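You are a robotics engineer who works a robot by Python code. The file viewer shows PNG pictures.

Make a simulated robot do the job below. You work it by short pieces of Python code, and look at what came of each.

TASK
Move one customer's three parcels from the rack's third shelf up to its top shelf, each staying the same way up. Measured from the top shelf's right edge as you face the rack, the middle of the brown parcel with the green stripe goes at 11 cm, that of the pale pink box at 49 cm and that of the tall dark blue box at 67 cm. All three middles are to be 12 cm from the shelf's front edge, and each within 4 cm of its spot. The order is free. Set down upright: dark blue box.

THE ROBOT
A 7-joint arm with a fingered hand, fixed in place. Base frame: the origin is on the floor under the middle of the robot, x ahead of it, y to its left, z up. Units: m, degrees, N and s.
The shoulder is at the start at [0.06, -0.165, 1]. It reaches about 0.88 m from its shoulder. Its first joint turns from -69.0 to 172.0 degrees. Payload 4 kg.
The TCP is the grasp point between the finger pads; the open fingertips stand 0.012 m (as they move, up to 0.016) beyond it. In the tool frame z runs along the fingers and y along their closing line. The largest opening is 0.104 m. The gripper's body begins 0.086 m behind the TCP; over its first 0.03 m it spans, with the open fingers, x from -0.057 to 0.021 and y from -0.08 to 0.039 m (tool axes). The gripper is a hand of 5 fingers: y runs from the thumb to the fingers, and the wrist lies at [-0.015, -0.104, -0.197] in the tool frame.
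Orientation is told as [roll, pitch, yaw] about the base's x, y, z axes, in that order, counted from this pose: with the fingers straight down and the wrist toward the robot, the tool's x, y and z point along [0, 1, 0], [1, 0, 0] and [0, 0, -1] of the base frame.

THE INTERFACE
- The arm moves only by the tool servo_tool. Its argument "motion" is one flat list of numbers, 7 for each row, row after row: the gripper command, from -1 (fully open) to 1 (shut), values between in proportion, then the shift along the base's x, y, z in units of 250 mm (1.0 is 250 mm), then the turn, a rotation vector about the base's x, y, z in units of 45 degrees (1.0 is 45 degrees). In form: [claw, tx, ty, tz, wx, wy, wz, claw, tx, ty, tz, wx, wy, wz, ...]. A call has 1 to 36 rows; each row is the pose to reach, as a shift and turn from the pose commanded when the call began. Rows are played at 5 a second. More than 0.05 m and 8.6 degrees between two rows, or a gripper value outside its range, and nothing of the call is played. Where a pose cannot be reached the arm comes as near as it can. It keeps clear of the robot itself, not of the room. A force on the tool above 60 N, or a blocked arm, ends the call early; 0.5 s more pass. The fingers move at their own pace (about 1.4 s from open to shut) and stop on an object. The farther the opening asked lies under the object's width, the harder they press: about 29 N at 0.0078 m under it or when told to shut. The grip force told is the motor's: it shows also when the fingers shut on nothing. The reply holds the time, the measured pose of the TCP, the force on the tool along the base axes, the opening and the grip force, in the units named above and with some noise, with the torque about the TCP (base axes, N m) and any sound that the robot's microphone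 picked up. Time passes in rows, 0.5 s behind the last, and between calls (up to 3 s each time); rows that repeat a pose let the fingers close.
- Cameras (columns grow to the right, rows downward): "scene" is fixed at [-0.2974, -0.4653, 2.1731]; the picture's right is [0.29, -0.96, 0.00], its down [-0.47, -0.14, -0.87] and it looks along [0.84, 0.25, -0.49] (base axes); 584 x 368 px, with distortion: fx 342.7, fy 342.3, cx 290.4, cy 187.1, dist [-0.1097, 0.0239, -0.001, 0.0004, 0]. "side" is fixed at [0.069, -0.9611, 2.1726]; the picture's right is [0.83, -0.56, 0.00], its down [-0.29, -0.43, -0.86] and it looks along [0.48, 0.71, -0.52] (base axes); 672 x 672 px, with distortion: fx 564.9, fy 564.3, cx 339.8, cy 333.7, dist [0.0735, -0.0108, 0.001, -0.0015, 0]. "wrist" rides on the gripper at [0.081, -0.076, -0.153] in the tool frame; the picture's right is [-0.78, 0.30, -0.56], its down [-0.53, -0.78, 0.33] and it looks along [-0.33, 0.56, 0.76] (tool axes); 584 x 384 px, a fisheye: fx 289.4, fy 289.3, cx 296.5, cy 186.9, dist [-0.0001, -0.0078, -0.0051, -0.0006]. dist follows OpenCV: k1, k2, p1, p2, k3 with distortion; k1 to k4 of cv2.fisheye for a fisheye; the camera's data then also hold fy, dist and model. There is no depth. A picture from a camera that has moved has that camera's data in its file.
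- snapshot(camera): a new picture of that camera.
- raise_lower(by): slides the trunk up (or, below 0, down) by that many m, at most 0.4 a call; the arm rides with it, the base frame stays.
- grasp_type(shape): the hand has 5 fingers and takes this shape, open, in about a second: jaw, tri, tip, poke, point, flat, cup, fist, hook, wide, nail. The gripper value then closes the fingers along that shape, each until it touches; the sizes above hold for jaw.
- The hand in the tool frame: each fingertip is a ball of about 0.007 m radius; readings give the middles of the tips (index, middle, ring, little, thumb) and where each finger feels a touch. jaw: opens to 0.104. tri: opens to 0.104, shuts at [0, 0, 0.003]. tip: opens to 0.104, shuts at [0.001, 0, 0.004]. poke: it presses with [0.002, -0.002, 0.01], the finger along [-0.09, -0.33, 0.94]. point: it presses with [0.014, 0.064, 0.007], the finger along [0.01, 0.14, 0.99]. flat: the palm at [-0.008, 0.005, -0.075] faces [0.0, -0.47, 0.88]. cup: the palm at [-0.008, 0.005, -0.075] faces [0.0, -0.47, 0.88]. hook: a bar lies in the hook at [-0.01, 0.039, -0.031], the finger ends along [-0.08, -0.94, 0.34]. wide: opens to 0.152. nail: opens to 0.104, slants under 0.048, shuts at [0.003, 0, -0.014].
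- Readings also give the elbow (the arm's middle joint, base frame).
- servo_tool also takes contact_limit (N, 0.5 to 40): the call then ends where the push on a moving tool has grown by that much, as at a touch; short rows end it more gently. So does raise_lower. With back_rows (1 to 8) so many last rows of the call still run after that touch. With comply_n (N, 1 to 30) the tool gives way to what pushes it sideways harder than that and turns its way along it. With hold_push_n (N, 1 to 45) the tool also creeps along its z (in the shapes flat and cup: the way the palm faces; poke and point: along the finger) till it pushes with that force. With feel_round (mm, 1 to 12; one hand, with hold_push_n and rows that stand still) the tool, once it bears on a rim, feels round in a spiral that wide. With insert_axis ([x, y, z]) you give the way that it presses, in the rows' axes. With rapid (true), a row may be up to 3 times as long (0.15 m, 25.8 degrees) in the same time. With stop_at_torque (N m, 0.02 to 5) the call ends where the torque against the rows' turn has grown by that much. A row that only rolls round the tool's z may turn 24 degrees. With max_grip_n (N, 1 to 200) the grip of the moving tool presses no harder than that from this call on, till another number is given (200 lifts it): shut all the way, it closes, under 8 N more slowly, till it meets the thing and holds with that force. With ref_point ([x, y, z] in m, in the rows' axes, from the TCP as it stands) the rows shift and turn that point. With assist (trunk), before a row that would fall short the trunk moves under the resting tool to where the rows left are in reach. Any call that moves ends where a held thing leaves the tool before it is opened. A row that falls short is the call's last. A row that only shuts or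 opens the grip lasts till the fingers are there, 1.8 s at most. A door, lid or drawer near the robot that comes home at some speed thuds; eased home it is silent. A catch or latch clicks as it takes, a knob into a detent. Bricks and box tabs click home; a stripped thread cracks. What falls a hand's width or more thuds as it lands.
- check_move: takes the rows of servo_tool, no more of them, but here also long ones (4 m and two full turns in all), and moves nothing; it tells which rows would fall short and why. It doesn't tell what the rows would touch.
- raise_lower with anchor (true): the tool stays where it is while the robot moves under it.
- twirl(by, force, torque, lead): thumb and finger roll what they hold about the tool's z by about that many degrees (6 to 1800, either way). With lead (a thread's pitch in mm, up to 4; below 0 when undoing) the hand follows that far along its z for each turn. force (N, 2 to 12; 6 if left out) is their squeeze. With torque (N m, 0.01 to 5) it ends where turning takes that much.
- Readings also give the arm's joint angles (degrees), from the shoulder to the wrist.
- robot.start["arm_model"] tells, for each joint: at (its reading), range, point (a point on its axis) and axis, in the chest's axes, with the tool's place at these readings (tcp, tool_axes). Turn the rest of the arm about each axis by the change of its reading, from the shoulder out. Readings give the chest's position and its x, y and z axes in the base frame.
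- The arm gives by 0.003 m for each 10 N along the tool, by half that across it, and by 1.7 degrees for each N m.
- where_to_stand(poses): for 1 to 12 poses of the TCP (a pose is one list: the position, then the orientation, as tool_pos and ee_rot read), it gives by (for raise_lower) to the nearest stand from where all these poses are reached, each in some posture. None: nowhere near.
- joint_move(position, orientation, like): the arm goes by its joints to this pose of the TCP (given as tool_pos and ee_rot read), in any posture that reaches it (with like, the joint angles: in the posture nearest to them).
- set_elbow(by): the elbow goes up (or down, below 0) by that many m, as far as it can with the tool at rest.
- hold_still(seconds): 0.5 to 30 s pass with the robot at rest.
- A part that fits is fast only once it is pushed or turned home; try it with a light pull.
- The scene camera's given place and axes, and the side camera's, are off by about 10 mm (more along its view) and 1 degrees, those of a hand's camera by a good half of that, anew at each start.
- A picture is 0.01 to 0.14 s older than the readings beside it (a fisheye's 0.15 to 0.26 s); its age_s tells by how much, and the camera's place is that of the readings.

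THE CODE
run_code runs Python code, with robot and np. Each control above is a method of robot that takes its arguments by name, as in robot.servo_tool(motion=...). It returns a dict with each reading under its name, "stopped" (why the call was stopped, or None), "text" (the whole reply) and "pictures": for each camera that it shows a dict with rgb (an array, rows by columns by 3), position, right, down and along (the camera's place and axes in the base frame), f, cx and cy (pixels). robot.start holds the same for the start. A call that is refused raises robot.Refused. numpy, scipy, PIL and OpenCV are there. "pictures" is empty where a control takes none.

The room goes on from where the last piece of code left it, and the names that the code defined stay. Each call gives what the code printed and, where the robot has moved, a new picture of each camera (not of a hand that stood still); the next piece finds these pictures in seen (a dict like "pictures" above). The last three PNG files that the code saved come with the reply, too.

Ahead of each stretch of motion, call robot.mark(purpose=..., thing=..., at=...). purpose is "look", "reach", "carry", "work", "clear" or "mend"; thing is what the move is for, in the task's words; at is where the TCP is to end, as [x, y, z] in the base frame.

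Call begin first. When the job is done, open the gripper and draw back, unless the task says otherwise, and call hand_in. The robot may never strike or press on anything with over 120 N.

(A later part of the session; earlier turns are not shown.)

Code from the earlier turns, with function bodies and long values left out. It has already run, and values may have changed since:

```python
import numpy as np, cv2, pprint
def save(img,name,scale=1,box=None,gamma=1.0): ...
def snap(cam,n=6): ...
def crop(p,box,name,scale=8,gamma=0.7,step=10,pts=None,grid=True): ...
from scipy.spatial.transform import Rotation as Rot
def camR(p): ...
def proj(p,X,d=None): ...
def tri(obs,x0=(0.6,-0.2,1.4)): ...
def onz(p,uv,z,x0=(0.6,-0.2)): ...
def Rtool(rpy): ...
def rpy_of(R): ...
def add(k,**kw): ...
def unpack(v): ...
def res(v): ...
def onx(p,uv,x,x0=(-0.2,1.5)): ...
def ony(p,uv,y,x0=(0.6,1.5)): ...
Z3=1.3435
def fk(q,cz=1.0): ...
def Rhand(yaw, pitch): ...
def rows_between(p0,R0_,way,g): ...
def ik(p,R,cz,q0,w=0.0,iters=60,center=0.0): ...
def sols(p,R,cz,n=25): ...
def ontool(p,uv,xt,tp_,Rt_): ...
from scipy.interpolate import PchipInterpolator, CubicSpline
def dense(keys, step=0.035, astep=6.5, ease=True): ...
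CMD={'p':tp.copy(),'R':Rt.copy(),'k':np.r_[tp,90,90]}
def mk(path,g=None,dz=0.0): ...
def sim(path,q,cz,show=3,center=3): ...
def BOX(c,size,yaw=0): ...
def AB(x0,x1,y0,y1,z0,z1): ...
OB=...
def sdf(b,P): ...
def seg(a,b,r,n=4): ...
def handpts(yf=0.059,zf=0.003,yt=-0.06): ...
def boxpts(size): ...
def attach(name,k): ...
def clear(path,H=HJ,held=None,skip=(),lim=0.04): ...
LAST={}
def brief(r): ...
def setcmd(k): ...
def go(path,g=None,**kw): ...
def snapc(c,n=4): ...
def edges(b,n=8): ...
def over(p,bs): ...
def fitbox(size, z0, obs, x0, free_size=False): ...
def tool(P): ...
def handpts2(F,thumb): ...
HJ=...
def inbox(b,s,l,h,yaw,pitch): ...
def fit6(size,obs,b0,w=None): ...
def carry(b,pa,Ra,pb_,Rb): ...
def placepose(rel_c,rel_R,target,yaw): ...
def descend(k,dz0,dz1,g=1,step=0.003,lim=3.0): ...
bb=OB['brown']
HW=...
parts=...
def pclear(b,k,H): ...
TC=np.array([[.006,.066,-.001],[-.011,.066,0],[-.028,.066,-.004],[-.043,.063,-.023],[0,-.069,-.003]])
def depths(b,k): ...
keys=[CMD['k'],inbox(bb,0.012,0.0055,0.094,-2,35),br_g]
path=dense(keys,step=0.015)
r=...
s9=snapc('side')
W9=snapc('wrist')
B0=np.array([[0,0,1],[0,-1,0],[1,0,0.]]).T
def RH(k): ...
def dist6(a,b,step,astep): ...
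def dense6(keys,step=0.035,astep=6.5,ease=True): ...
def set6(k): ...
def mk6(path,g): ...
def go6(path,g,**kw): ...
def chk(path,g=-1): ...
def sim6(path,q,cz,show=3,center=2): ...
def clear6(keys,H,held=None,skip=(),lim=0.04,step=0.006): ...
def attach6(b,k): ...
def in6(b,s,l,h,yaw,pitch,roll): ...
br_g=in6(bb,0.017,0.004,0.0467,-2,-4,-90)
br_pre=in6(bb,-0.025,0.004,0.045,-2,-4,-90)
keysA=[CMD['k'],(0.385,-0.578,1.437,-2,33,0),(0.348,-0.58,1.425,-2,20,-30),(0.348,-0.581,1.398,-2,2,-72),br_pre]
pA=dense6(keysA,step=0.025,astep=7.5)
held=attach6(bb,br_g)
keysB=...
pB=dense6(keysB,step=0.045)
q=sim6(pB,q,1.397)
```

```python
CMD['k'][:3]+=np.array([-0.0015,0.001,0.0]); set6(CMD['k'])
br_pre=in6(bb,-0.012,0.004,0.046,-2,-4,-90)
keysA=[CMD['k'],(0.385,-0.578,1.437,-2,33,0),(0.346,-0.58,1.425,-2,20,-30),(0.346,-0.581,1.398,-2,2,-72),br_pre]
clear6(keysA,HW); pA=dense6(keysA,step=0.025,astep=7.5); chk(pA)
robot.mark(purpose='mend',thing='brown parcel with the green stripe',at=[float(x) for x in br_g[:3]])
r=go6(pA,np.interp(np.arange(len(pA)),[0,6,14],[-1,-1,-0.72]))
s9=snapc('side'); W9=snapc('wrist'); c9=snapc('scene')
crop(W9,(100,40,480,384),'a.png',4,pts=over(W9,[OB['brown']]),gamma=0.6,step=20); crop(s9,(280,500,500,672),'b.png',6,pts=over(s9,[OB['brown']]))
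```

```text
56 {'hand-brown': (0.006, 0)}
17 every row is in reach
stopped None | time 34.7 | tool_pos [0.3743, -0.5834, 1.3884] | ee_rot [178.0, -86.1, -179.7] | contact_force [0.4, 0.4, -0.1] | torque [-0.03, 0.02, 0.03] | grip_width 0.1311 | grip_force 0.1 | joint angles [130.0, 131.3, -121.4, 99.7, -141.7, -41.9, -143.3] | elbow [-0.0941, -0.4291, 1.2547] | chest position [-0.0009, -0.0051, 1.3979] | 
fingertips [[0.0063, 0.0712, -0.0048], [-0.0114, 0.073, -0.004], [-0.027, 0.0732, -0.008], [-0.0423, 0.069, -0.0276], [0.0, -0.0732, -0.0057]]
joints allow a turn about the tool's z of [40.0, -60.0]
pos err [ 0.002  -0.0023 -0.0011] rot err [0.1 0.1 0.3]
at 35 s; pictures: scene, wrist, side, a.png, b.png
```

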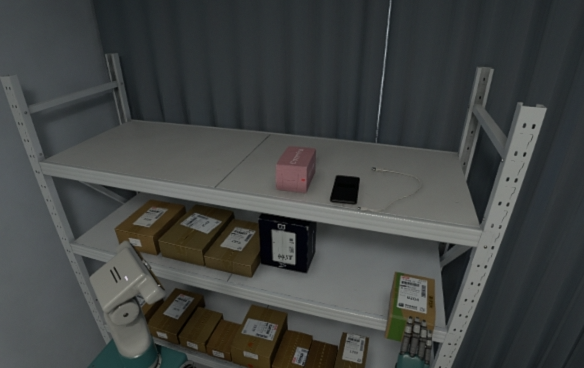

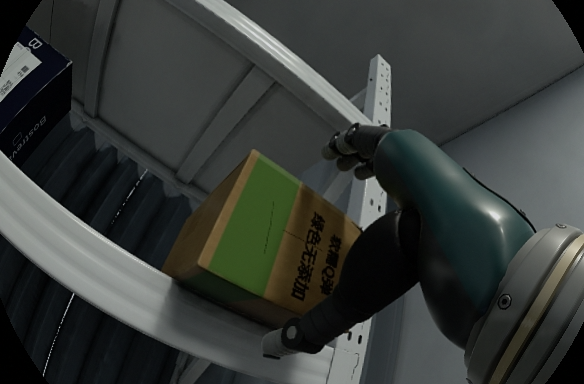

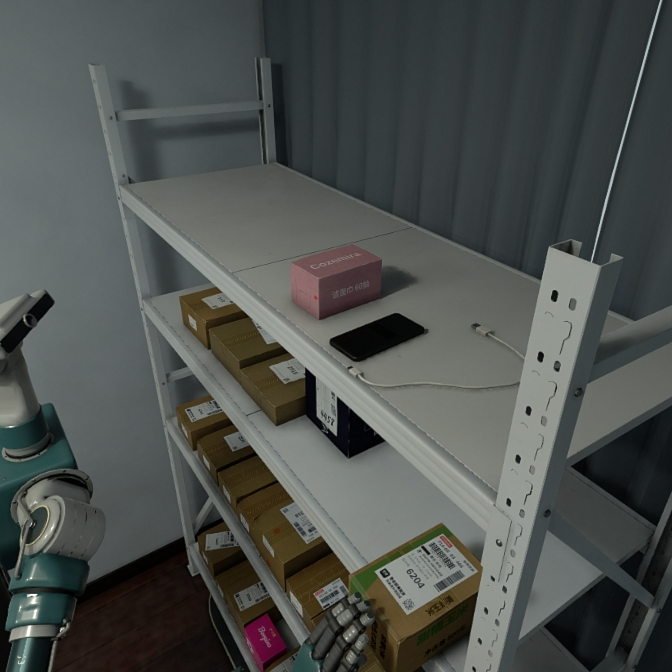

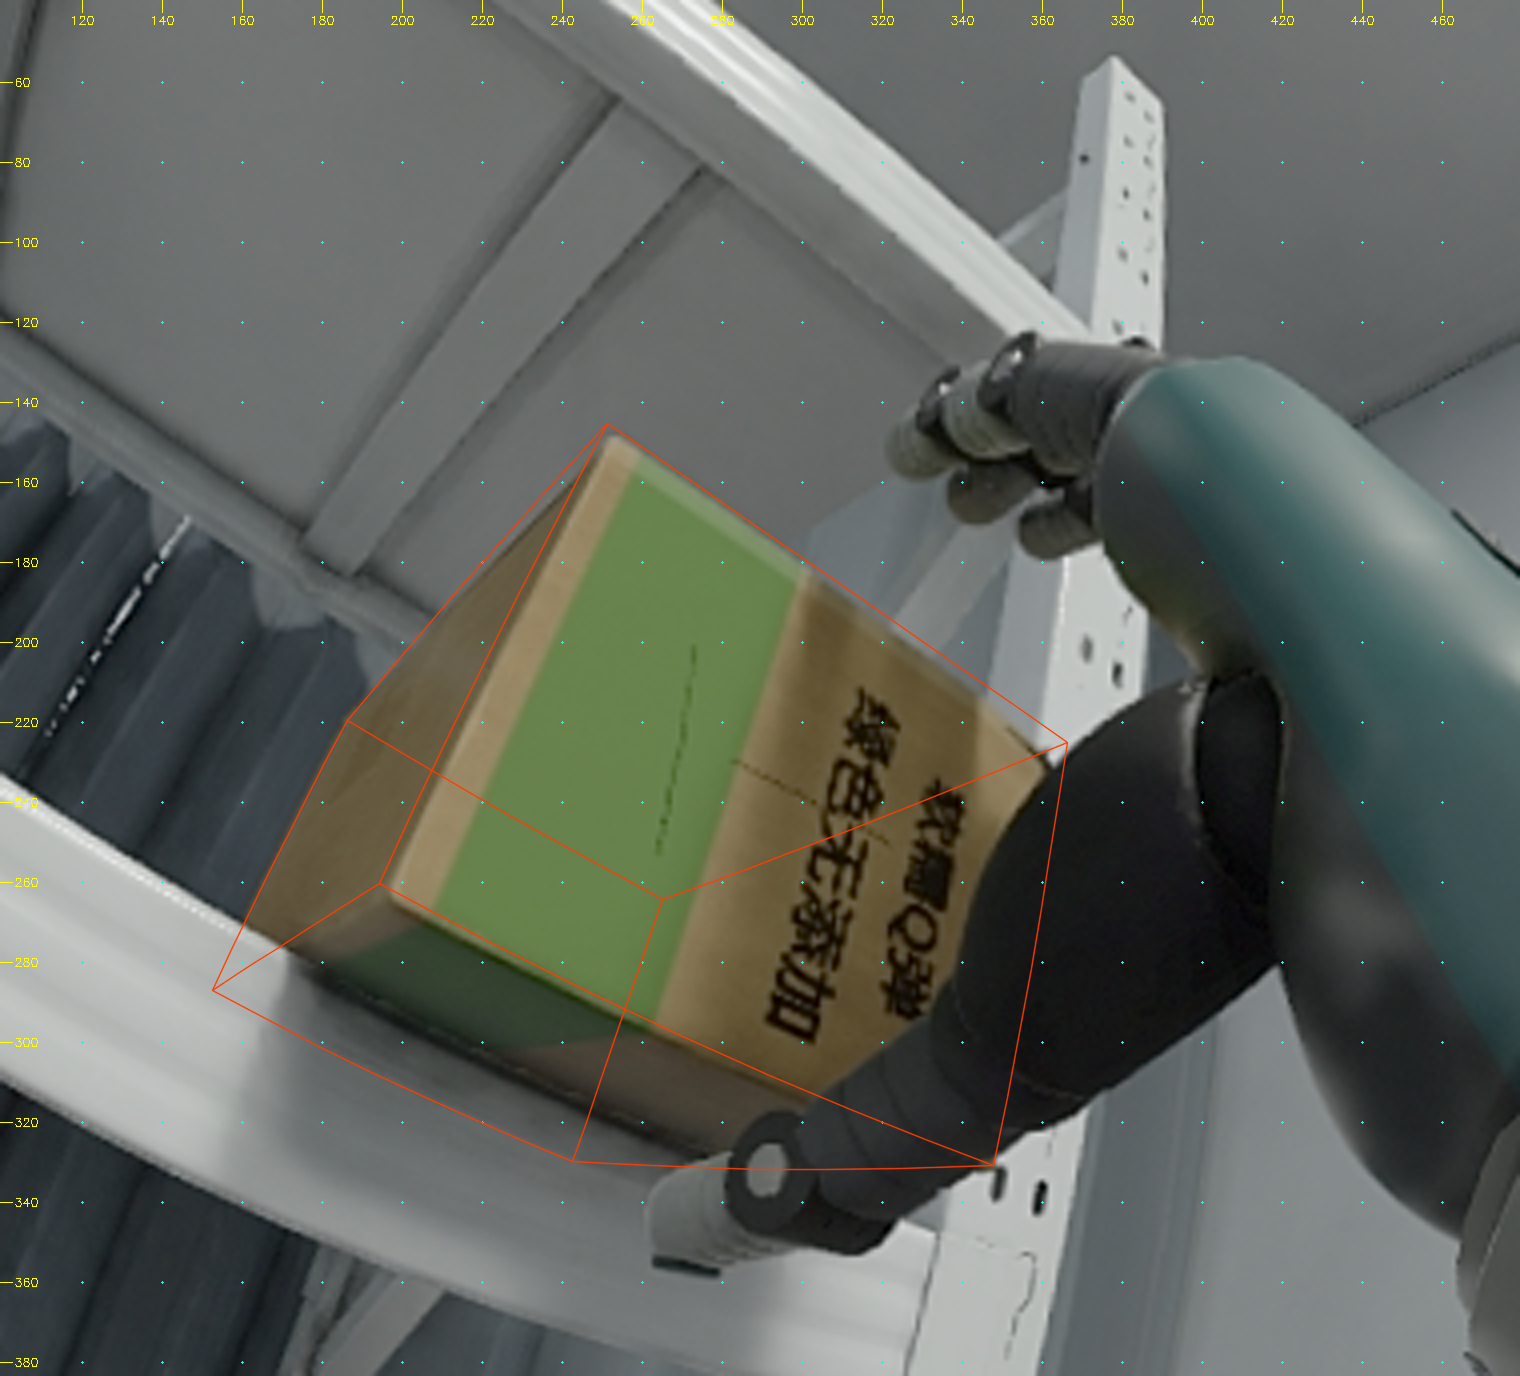

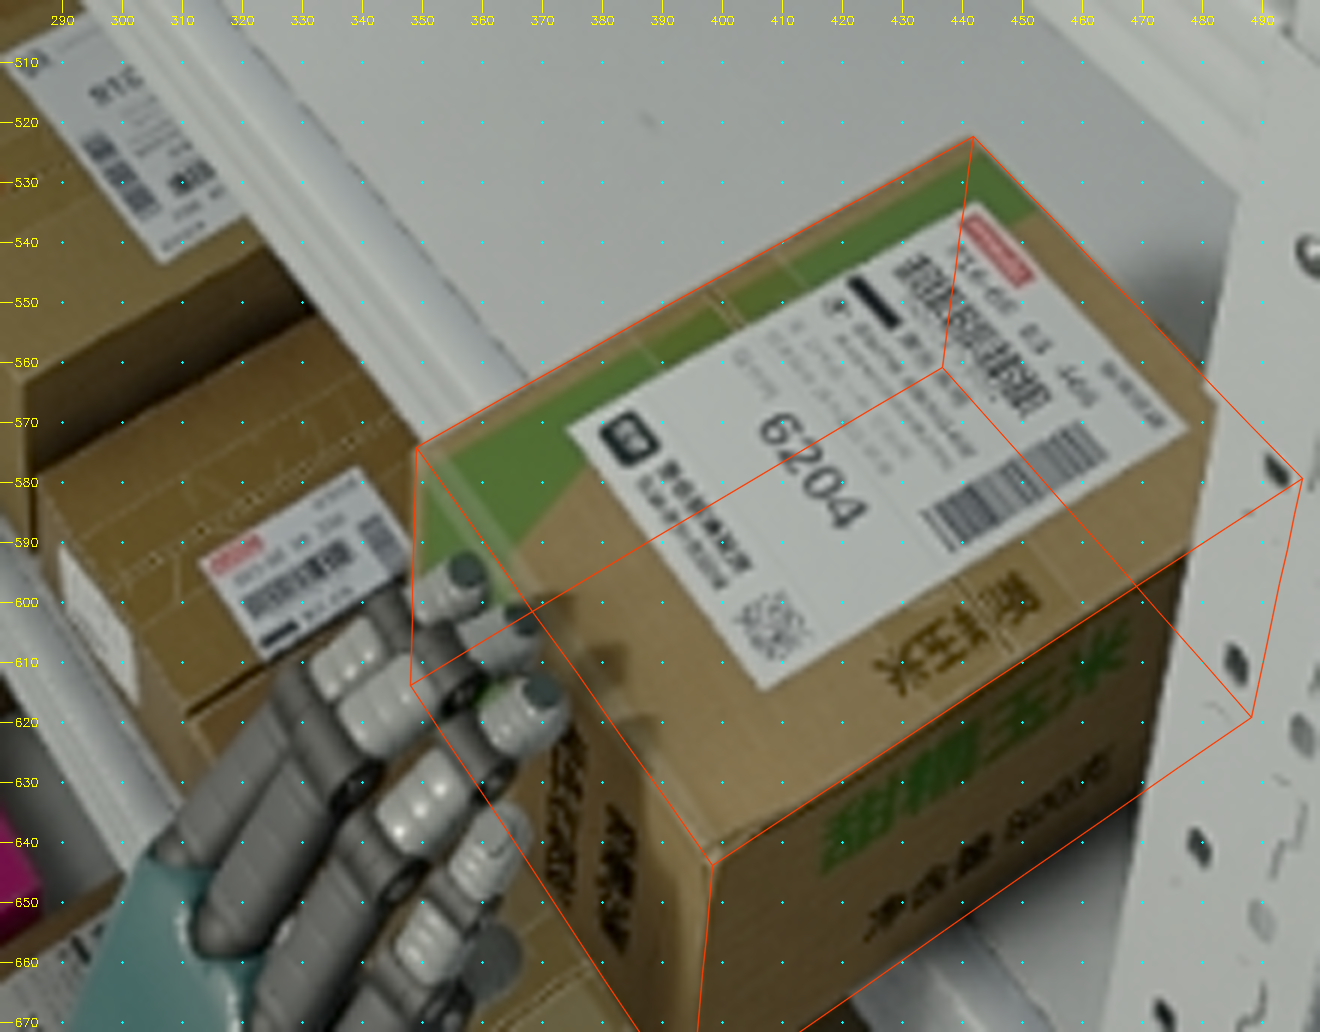

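```python
CMD['k'][:3]+=np.array([0.0012,-0.0015,-0.0005]); set6(CMD['k'])
br_g=in6(bb,0.017,0.004,0.0455,-2,-4,-90)
robot.mark(purpose='reach',thing='brown parcel with the green stripe',at=[float(x) for x in br_g[:3]])
p=list(dense6([CMD['k'],br_g],step=0.012))
r=go6(p+[br_g],[-0.72]*(len(p)-1)+[-0.6,1])
W10=snapc('wrist'); s10=snapc('side')
crop(W10,(130,80,450,384),'a.png',4,pts=over(W10,[OB['brown']]),gamma=0.6,step=20); crop(s10,(300,500,500,672),'b.png',6,pts=over(s10,[OB['brown']]))
```

```text
stopped None | time 37.3 | tool_pos [0.4028, -0.5821, 1.388] | ee_rot [179.6, -86.2, 178.6] | contact_force [-0.9, -0.3, 0.2] | torque [-0.06, 0.03, 0.01] | grip_width 0.1022 | grip_force 15.7 | joint angles [133.8, 128.3, -125.1, 98.1, -140.2, -40.5, -146.2] | elbow [-0.0747, -0.4406, 1.2515] | chest position [-0.001, -0.0051, 1.3978] | 
fingertips [[0.0063, 0.0607, 0.0006], [-0.011, 0.054, 0.0041], [-0.0278, 0.0544, 0.0001], [-0.0436, 0.0547, -0.0183], [-0.0002, -0.0636, 0.0001]]
touch [[0.008, 0.0501, -0.0153], [-0.0112, 0.0494, 0.0027], [-0.028, 0.0488, -0.0012], None, [0.0018, -0.0462, -0.022]]
joints allow a turn about the tool's z of [40.0, -60.0]
pos err [ 0.0015 -0.     -0.001 ] rot err [0.  0.2 0.2]
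at 37 s; pictures: scene, wrist, side, a.png, b.png
```

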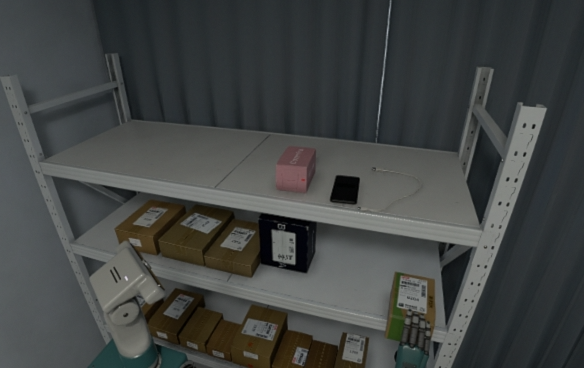

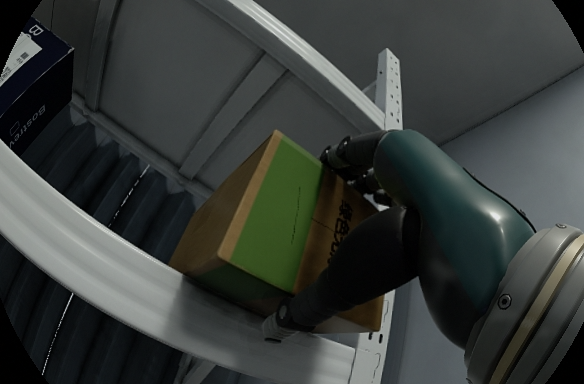

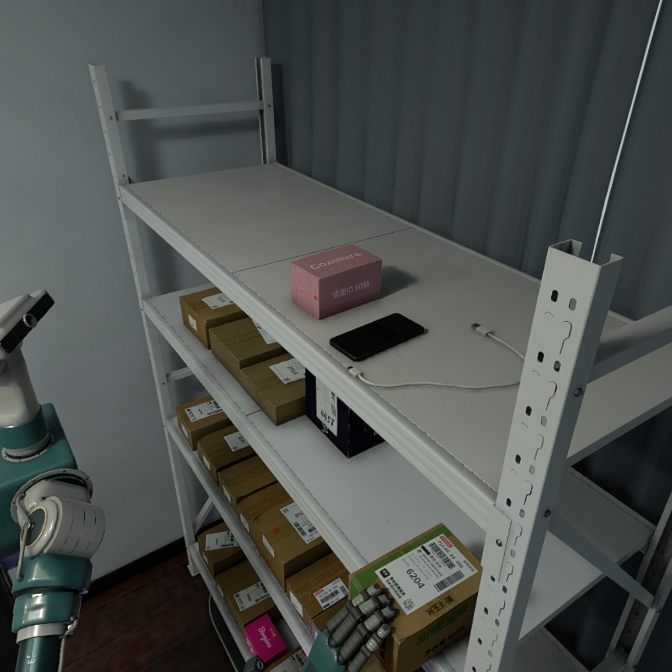

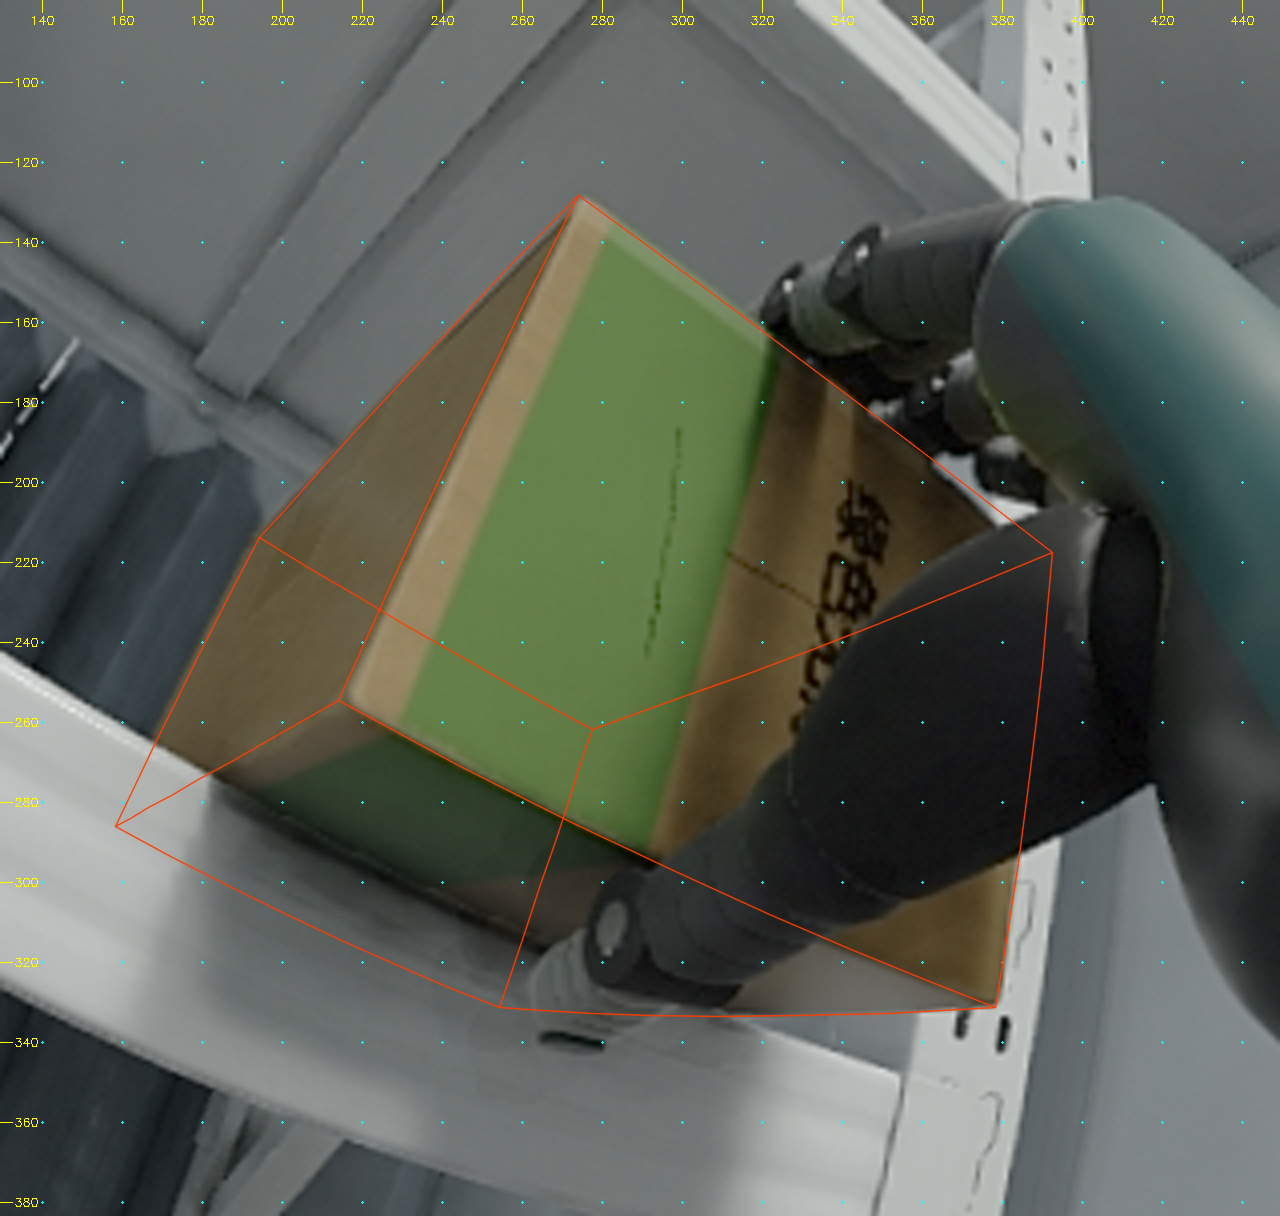

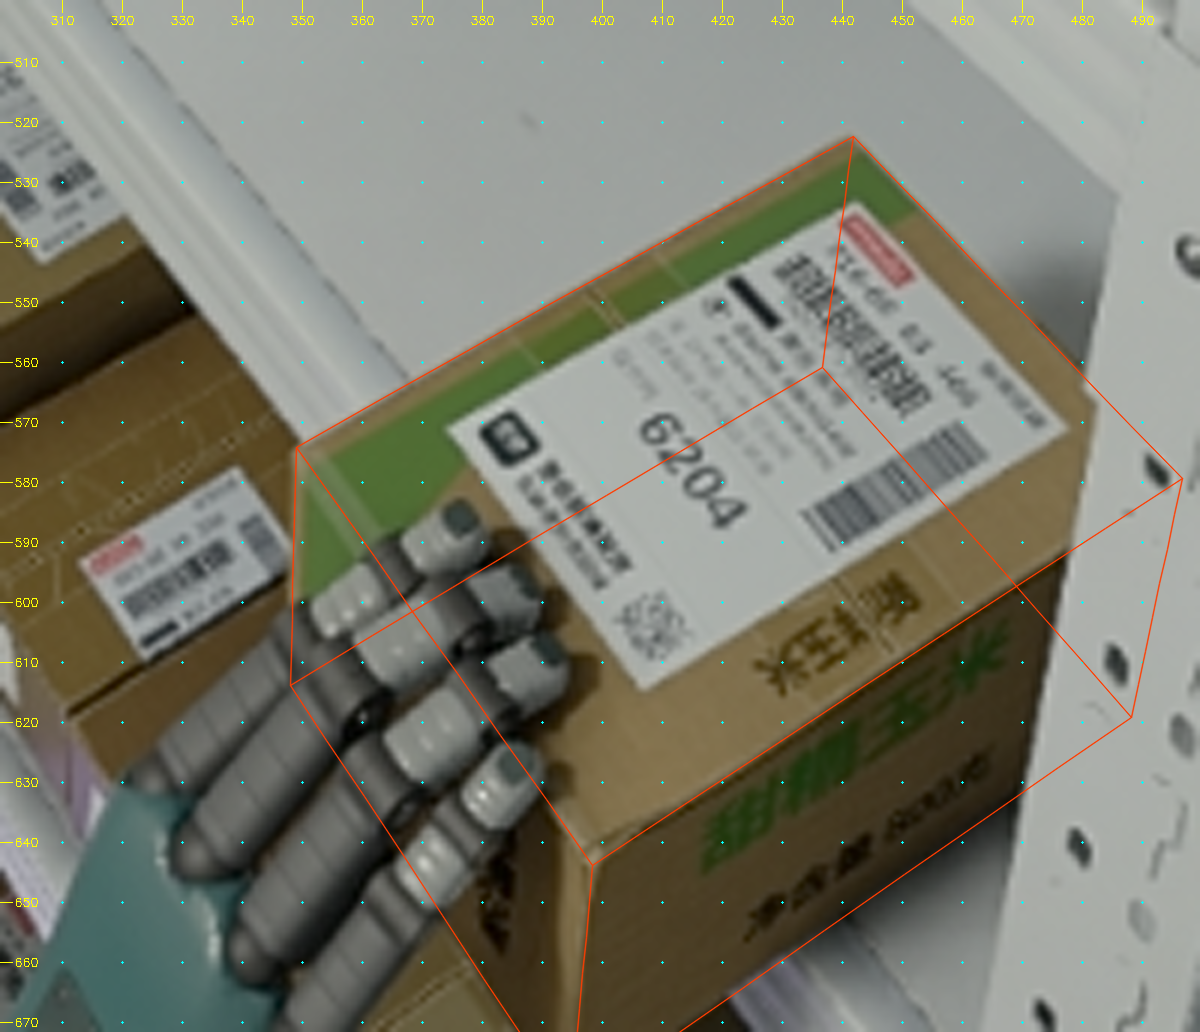

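```python
rr=robot.snapshot(camera='wrist'); print(rr['text'])
p10=np.array(r['tool_pos']); R10=Rtool(r['ee_rot'])
robot.mark(purpose='carry',thing='brown parcel with the green stripe',at=[0.425,-0.548,1.75])
k1=br_g+[-0.004,0,0.016,0,-1.5,0]
p=list(dense6([br_g,k1],step=0.008))
r=go6(p+[k1,k1],1)
W11=snapc('wrist'); s11=snapc('side')
b11=carry(OB['brown'],p10,R10,np.array(r['tool_pos']),Rtool(r['ee_rot']))
crop(W11,(130,80,450,384),'a.png',4,pts=over(W11,[b11]),gamma=0.6,step=20); crop(s11,(300,490,500,672),'b.png',6,pts=over(s11,[b11]))
```

```text
taken
stopped None | time 39.6 | tool_pos [0.3978, -0.5812, 1.4044] | ee_rot [178.0, -84.8, -179.8] | contact_force [-1.1, 0.2, -8.5] | torque [0.15, 0.6, 0.0] | grip_width 0.0928 | grip_force 28.5 | joint angles [133.4, 128.5, -123.0, 99.4, -139.4, -39.8, -146.0] | elbow [-0.0774, -0.4426, 1.2557] | chest position [0.0014, -0.0074, 1.398] | 
mean force [-0.18, 0.11, -8.42]
fingertips [[0.0058, 0.0552, 0.0032], [-0.0116, 0.0531, 0.0048], [-0.0277, 0.0542, 0.0008], [-0.0431, 0.0591, -0.0209], [-0.0001, -0.0553, 0.003]]
touch [[0.0068, 0.0499, -0.0091], [-0.0121, 0.0494, 0.004], [-0.0278, 0.0492, 0.0002], None, [0.0009, -0.0453, -0.0218]]
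joints allow a turn about the tool's z of [40.0, -60.0]
pos err [ 0.0005  0.0009 -0.0006] rot err [0.2 0.3 0.2]
at 40 s; pictures: scene, wrist, side, a.png, b.png
```

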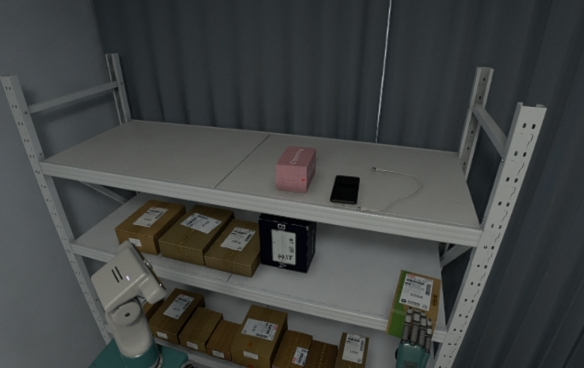

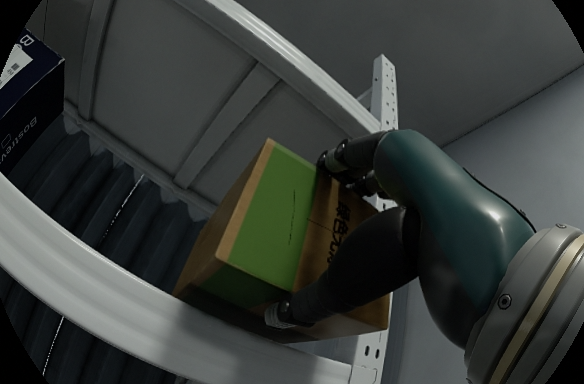

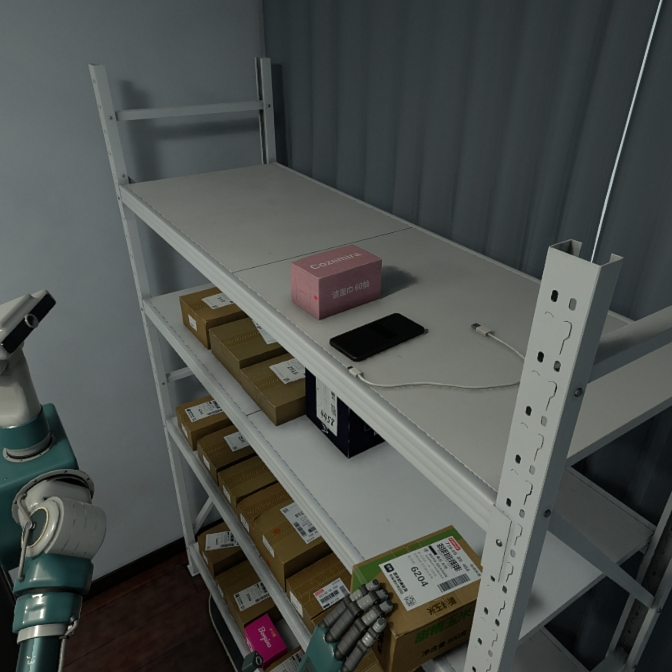

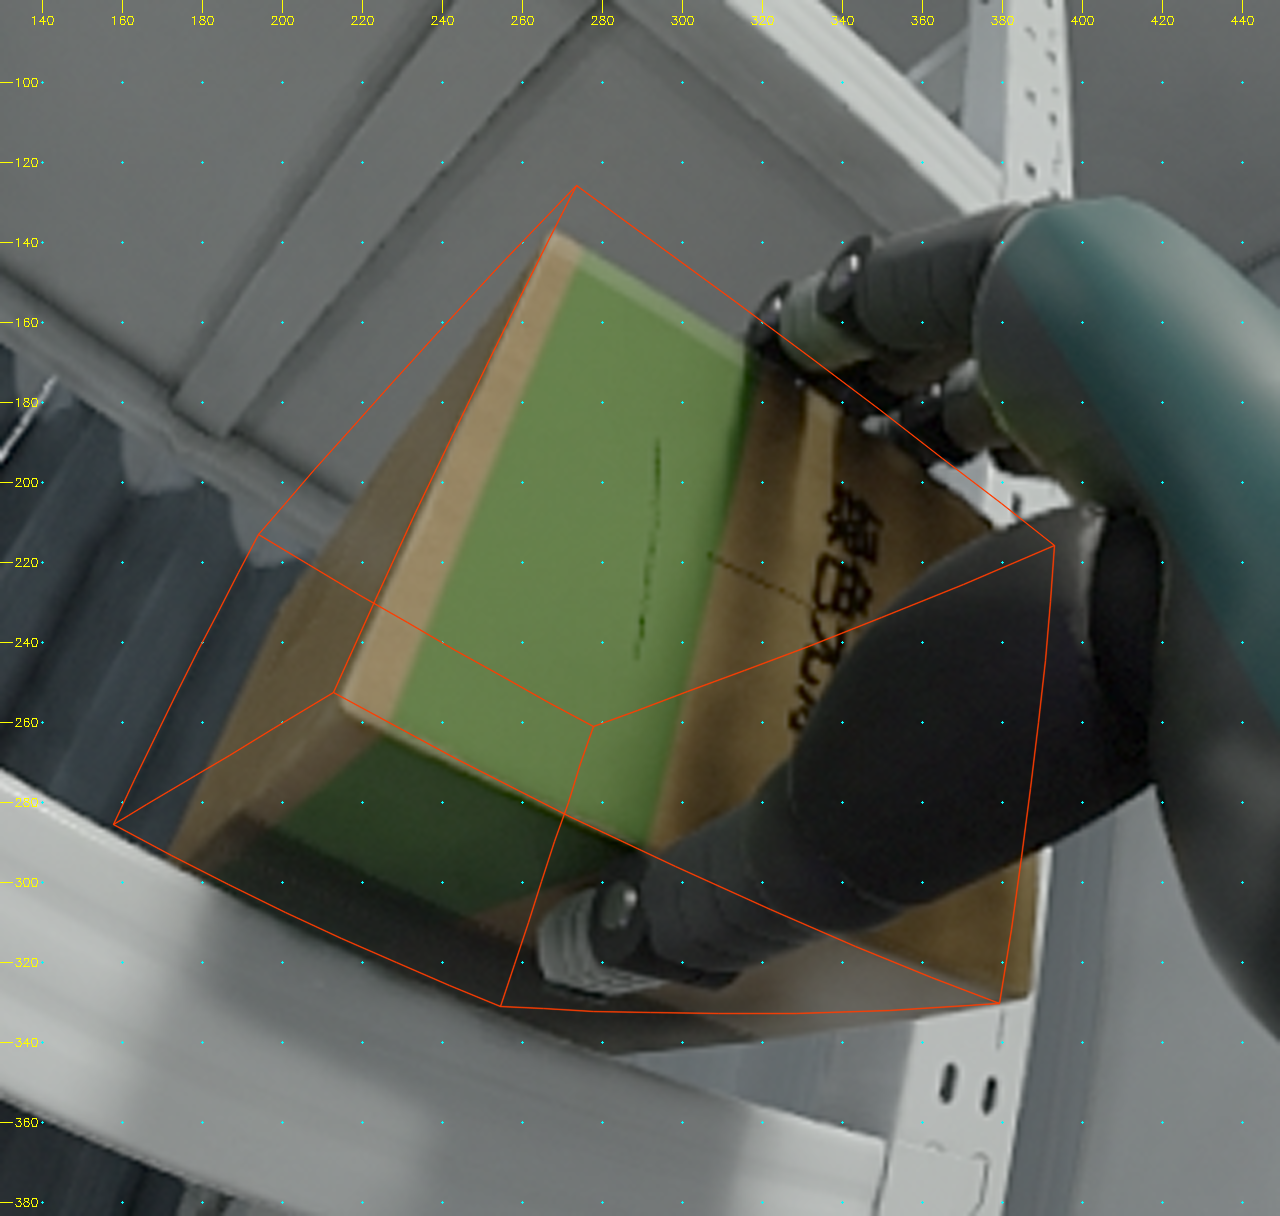

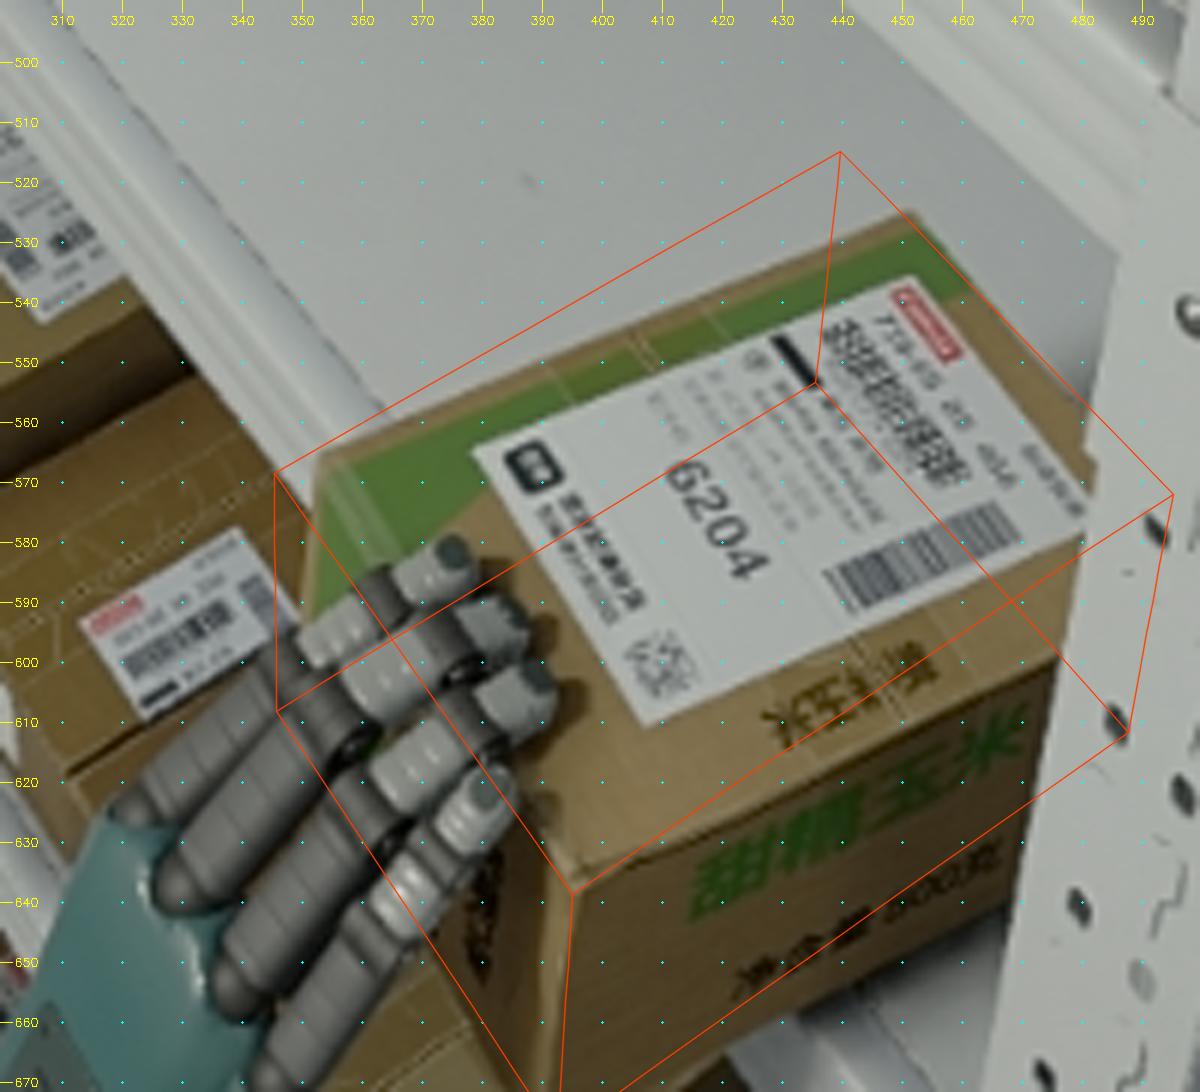

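```python
BS=[.179,.1192,.0934]
obs=[(W11,(-1,1,1),(268,137)),(W11,(-1,1,-1),(214,255.5)),(W11,(-1,-1,-1),(386.5,328.5)),(s11,(1,1,1),(451.7,524.3)),(s11,(-1,1,1),(352.8,565.5)),(s11,(-1,-1,1),(397.5,636)),(W11,(1,-1,-1),(283,343))]
b11f=fit6(BS,obs,b11); print('lowest',(boxpts(np.array(BS))@b11f[2].T+b11f[0])[:,2].min()-Z3)
r=robot.hold_still(seconds=1.5); brief(r)
W12=snapc('wrist'); s12=snapc('side')
def flow(a,b,pts):
    g=lambda p:cv2.cvtColor(np.clip(p['rgb'],0,255).astype(np.uint8),cv2.COLOR_RGB2GRAY)
    pts=np.array(pts,np.float32).reshape(-1,1,2); q,st,_=cv2.calcOpticalFlowPyrLK(g(a),g(b),pts,None,winSize=(15,15)); return (q-pts).reshape(-1,2).round(2).tolist()
print(flow(W11,W12,[(268,139),(216,255),(232,260),(343,205),(384,326)])); print(flow(s11,s12,[(452,537),(380,565),(408,608),(470,578)]))
```

```text
c [ 0.4717 -0.5987  1.4049] rpy [-0.1  1.9 -7.4] res [ -0.2  -0.2   0.    0.4   0.3  -0.7   1.1  -0.2   0.5  -0.3  -0.9   2.5 -14.3  -0. ]
lowest 0.011654815012785535
stopped None | time 41.1 | tool_pos [0.3977, -0.5816, 1.4048] | ee_rot [-179.8, -84.1, 177.9] | contact_force [0.6, 0.0, -8.3] | torque [0.15, 0.63, 0.02] | grip_width 0.0927 | grip_force 29.4 | joint angles [133.8, 128.5, -123.4, 99.1, -139.4, -40.5, -146.2] | elbow [-0.0735, -0.442, 1.2524] | chest position [0.0016, -0.0075, 1.398] | 
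mean force [-0.06, 0.03, -8.44]
fingertips [[0.0058, 0.0552, 0.0032], [-0.0112, 0.0541, 0.0045], [-0.0277, 0.0542, 0.0008], [-0.0431, 0.0591, -0.0209], [-0.0009, -0.0549, 0.0029]]
touch [[0.0057, 0.0504, -0.0078], [-0.0116, 0.0478, 0.004], [-0.0287, 0.0479, -0.0002], None, [0.0016, -0.0451, -0.0221]]
[[-0.07000000029802322, 0.8799999952316284], [1.1399999856948853, 1.6299999952316284], [0.8199999928474426, 1.3600000143051147], [0.029999999329447746, 0.12999999523162842], [-0.8700000047683716, 0.41999998688697815]]
[[0.10999999940395355, -0.10000000149011612], [-0.05999999865889549, 0.3400000035762787], [-0.12999999523162842, 0.029999999329447746], [0.10999999940395355, -0.38999998569488525]]
at 41 s; pictures: scene, wrist, side
```

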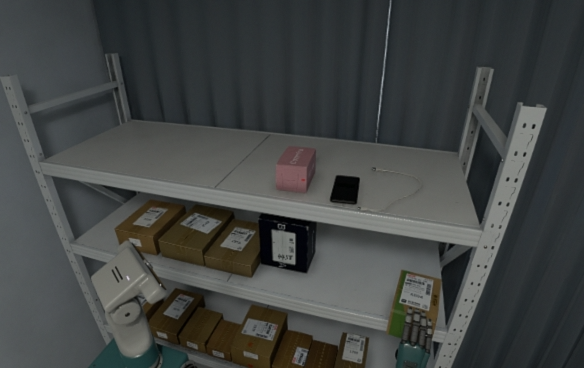

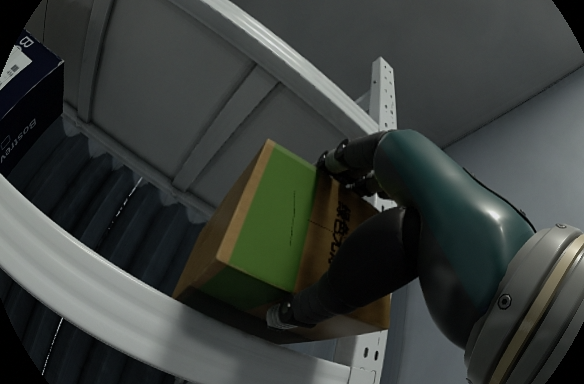

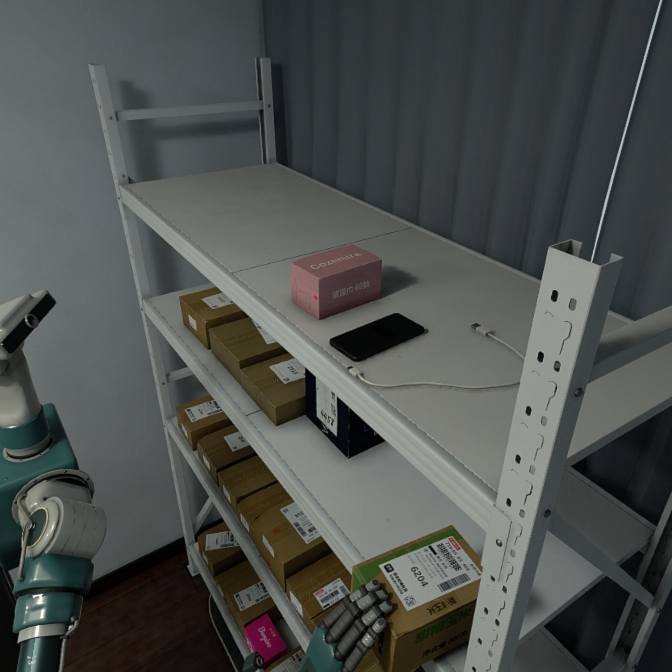

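```python
r=robot.hold_still(seconds=1.5); brief(r)
W13=snapc('wrist'); s13=snapc('side')
print(flow(W12,W13,[(268,139),(216,255),(232,260),(343,205),(384,326),(504,301)])); print(flow(s12,s13,[(452,537),(380,565),(408,608),(470,578)]))
crop(W13,(240,120,400,345),'a.png',6,gamma=0.45)
```

```text
stopped None | time 42.6 | tool_pos [0.3977, -0.5816, 1.4048] | ee_rot [-179.6, -84.2, 177.9] | contact_force [0.2, -0.2, -8.7] | torque [0.13, 0.64, 0.03] | grip_width 0.0926 | grip_force 29.0 | joint angles [133.8, 128.5, -123.3, 99.1, -139.4, -40.5, -146.2] | elbow [-0.0735, -0.442, 1.2524] | chest position [0.0016, -0.0075, 1.398] | 
mean force [-0.04, 0.07, -8.43]
fingertips [[0.0046, 0.0552, 0.0033], [-0.0107, 0.0526, 0.0053], [-0.0281, 0.0525, 0.0015], [-0.0431, 0.0591, -0.0209], [-0.0001, -0.0556, 0.0034]]
touch [[0.006, 0.0499, -0.0078], [-0.0109, 0.0482, 0.0047], [-0.0276, 0.048, -0.0004], None, [0.0011, -0.0448, -0.0222]]
[[0.8999999761581421, -0.8999999761581421], [-1.1699999570846558, -2.1700000762939453], [0.1599999964237213, -1.3899999856948853], [-0.23999999463558197, 1.0299999713897705], [-0.09000000357627869, 0.9200000166893005], [-0.019999999552965164, -0.0]]
[[-1.2200000286102295, -0.6800000071525574], [-0.3700000047683716, -0.09000000357627869], [0.3199999928474426, 0.12999999523162842], [-0.6600000262260437, -0.5299999713897705]]
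at 43 s; pictures: scene, wrist, side, a.png
```

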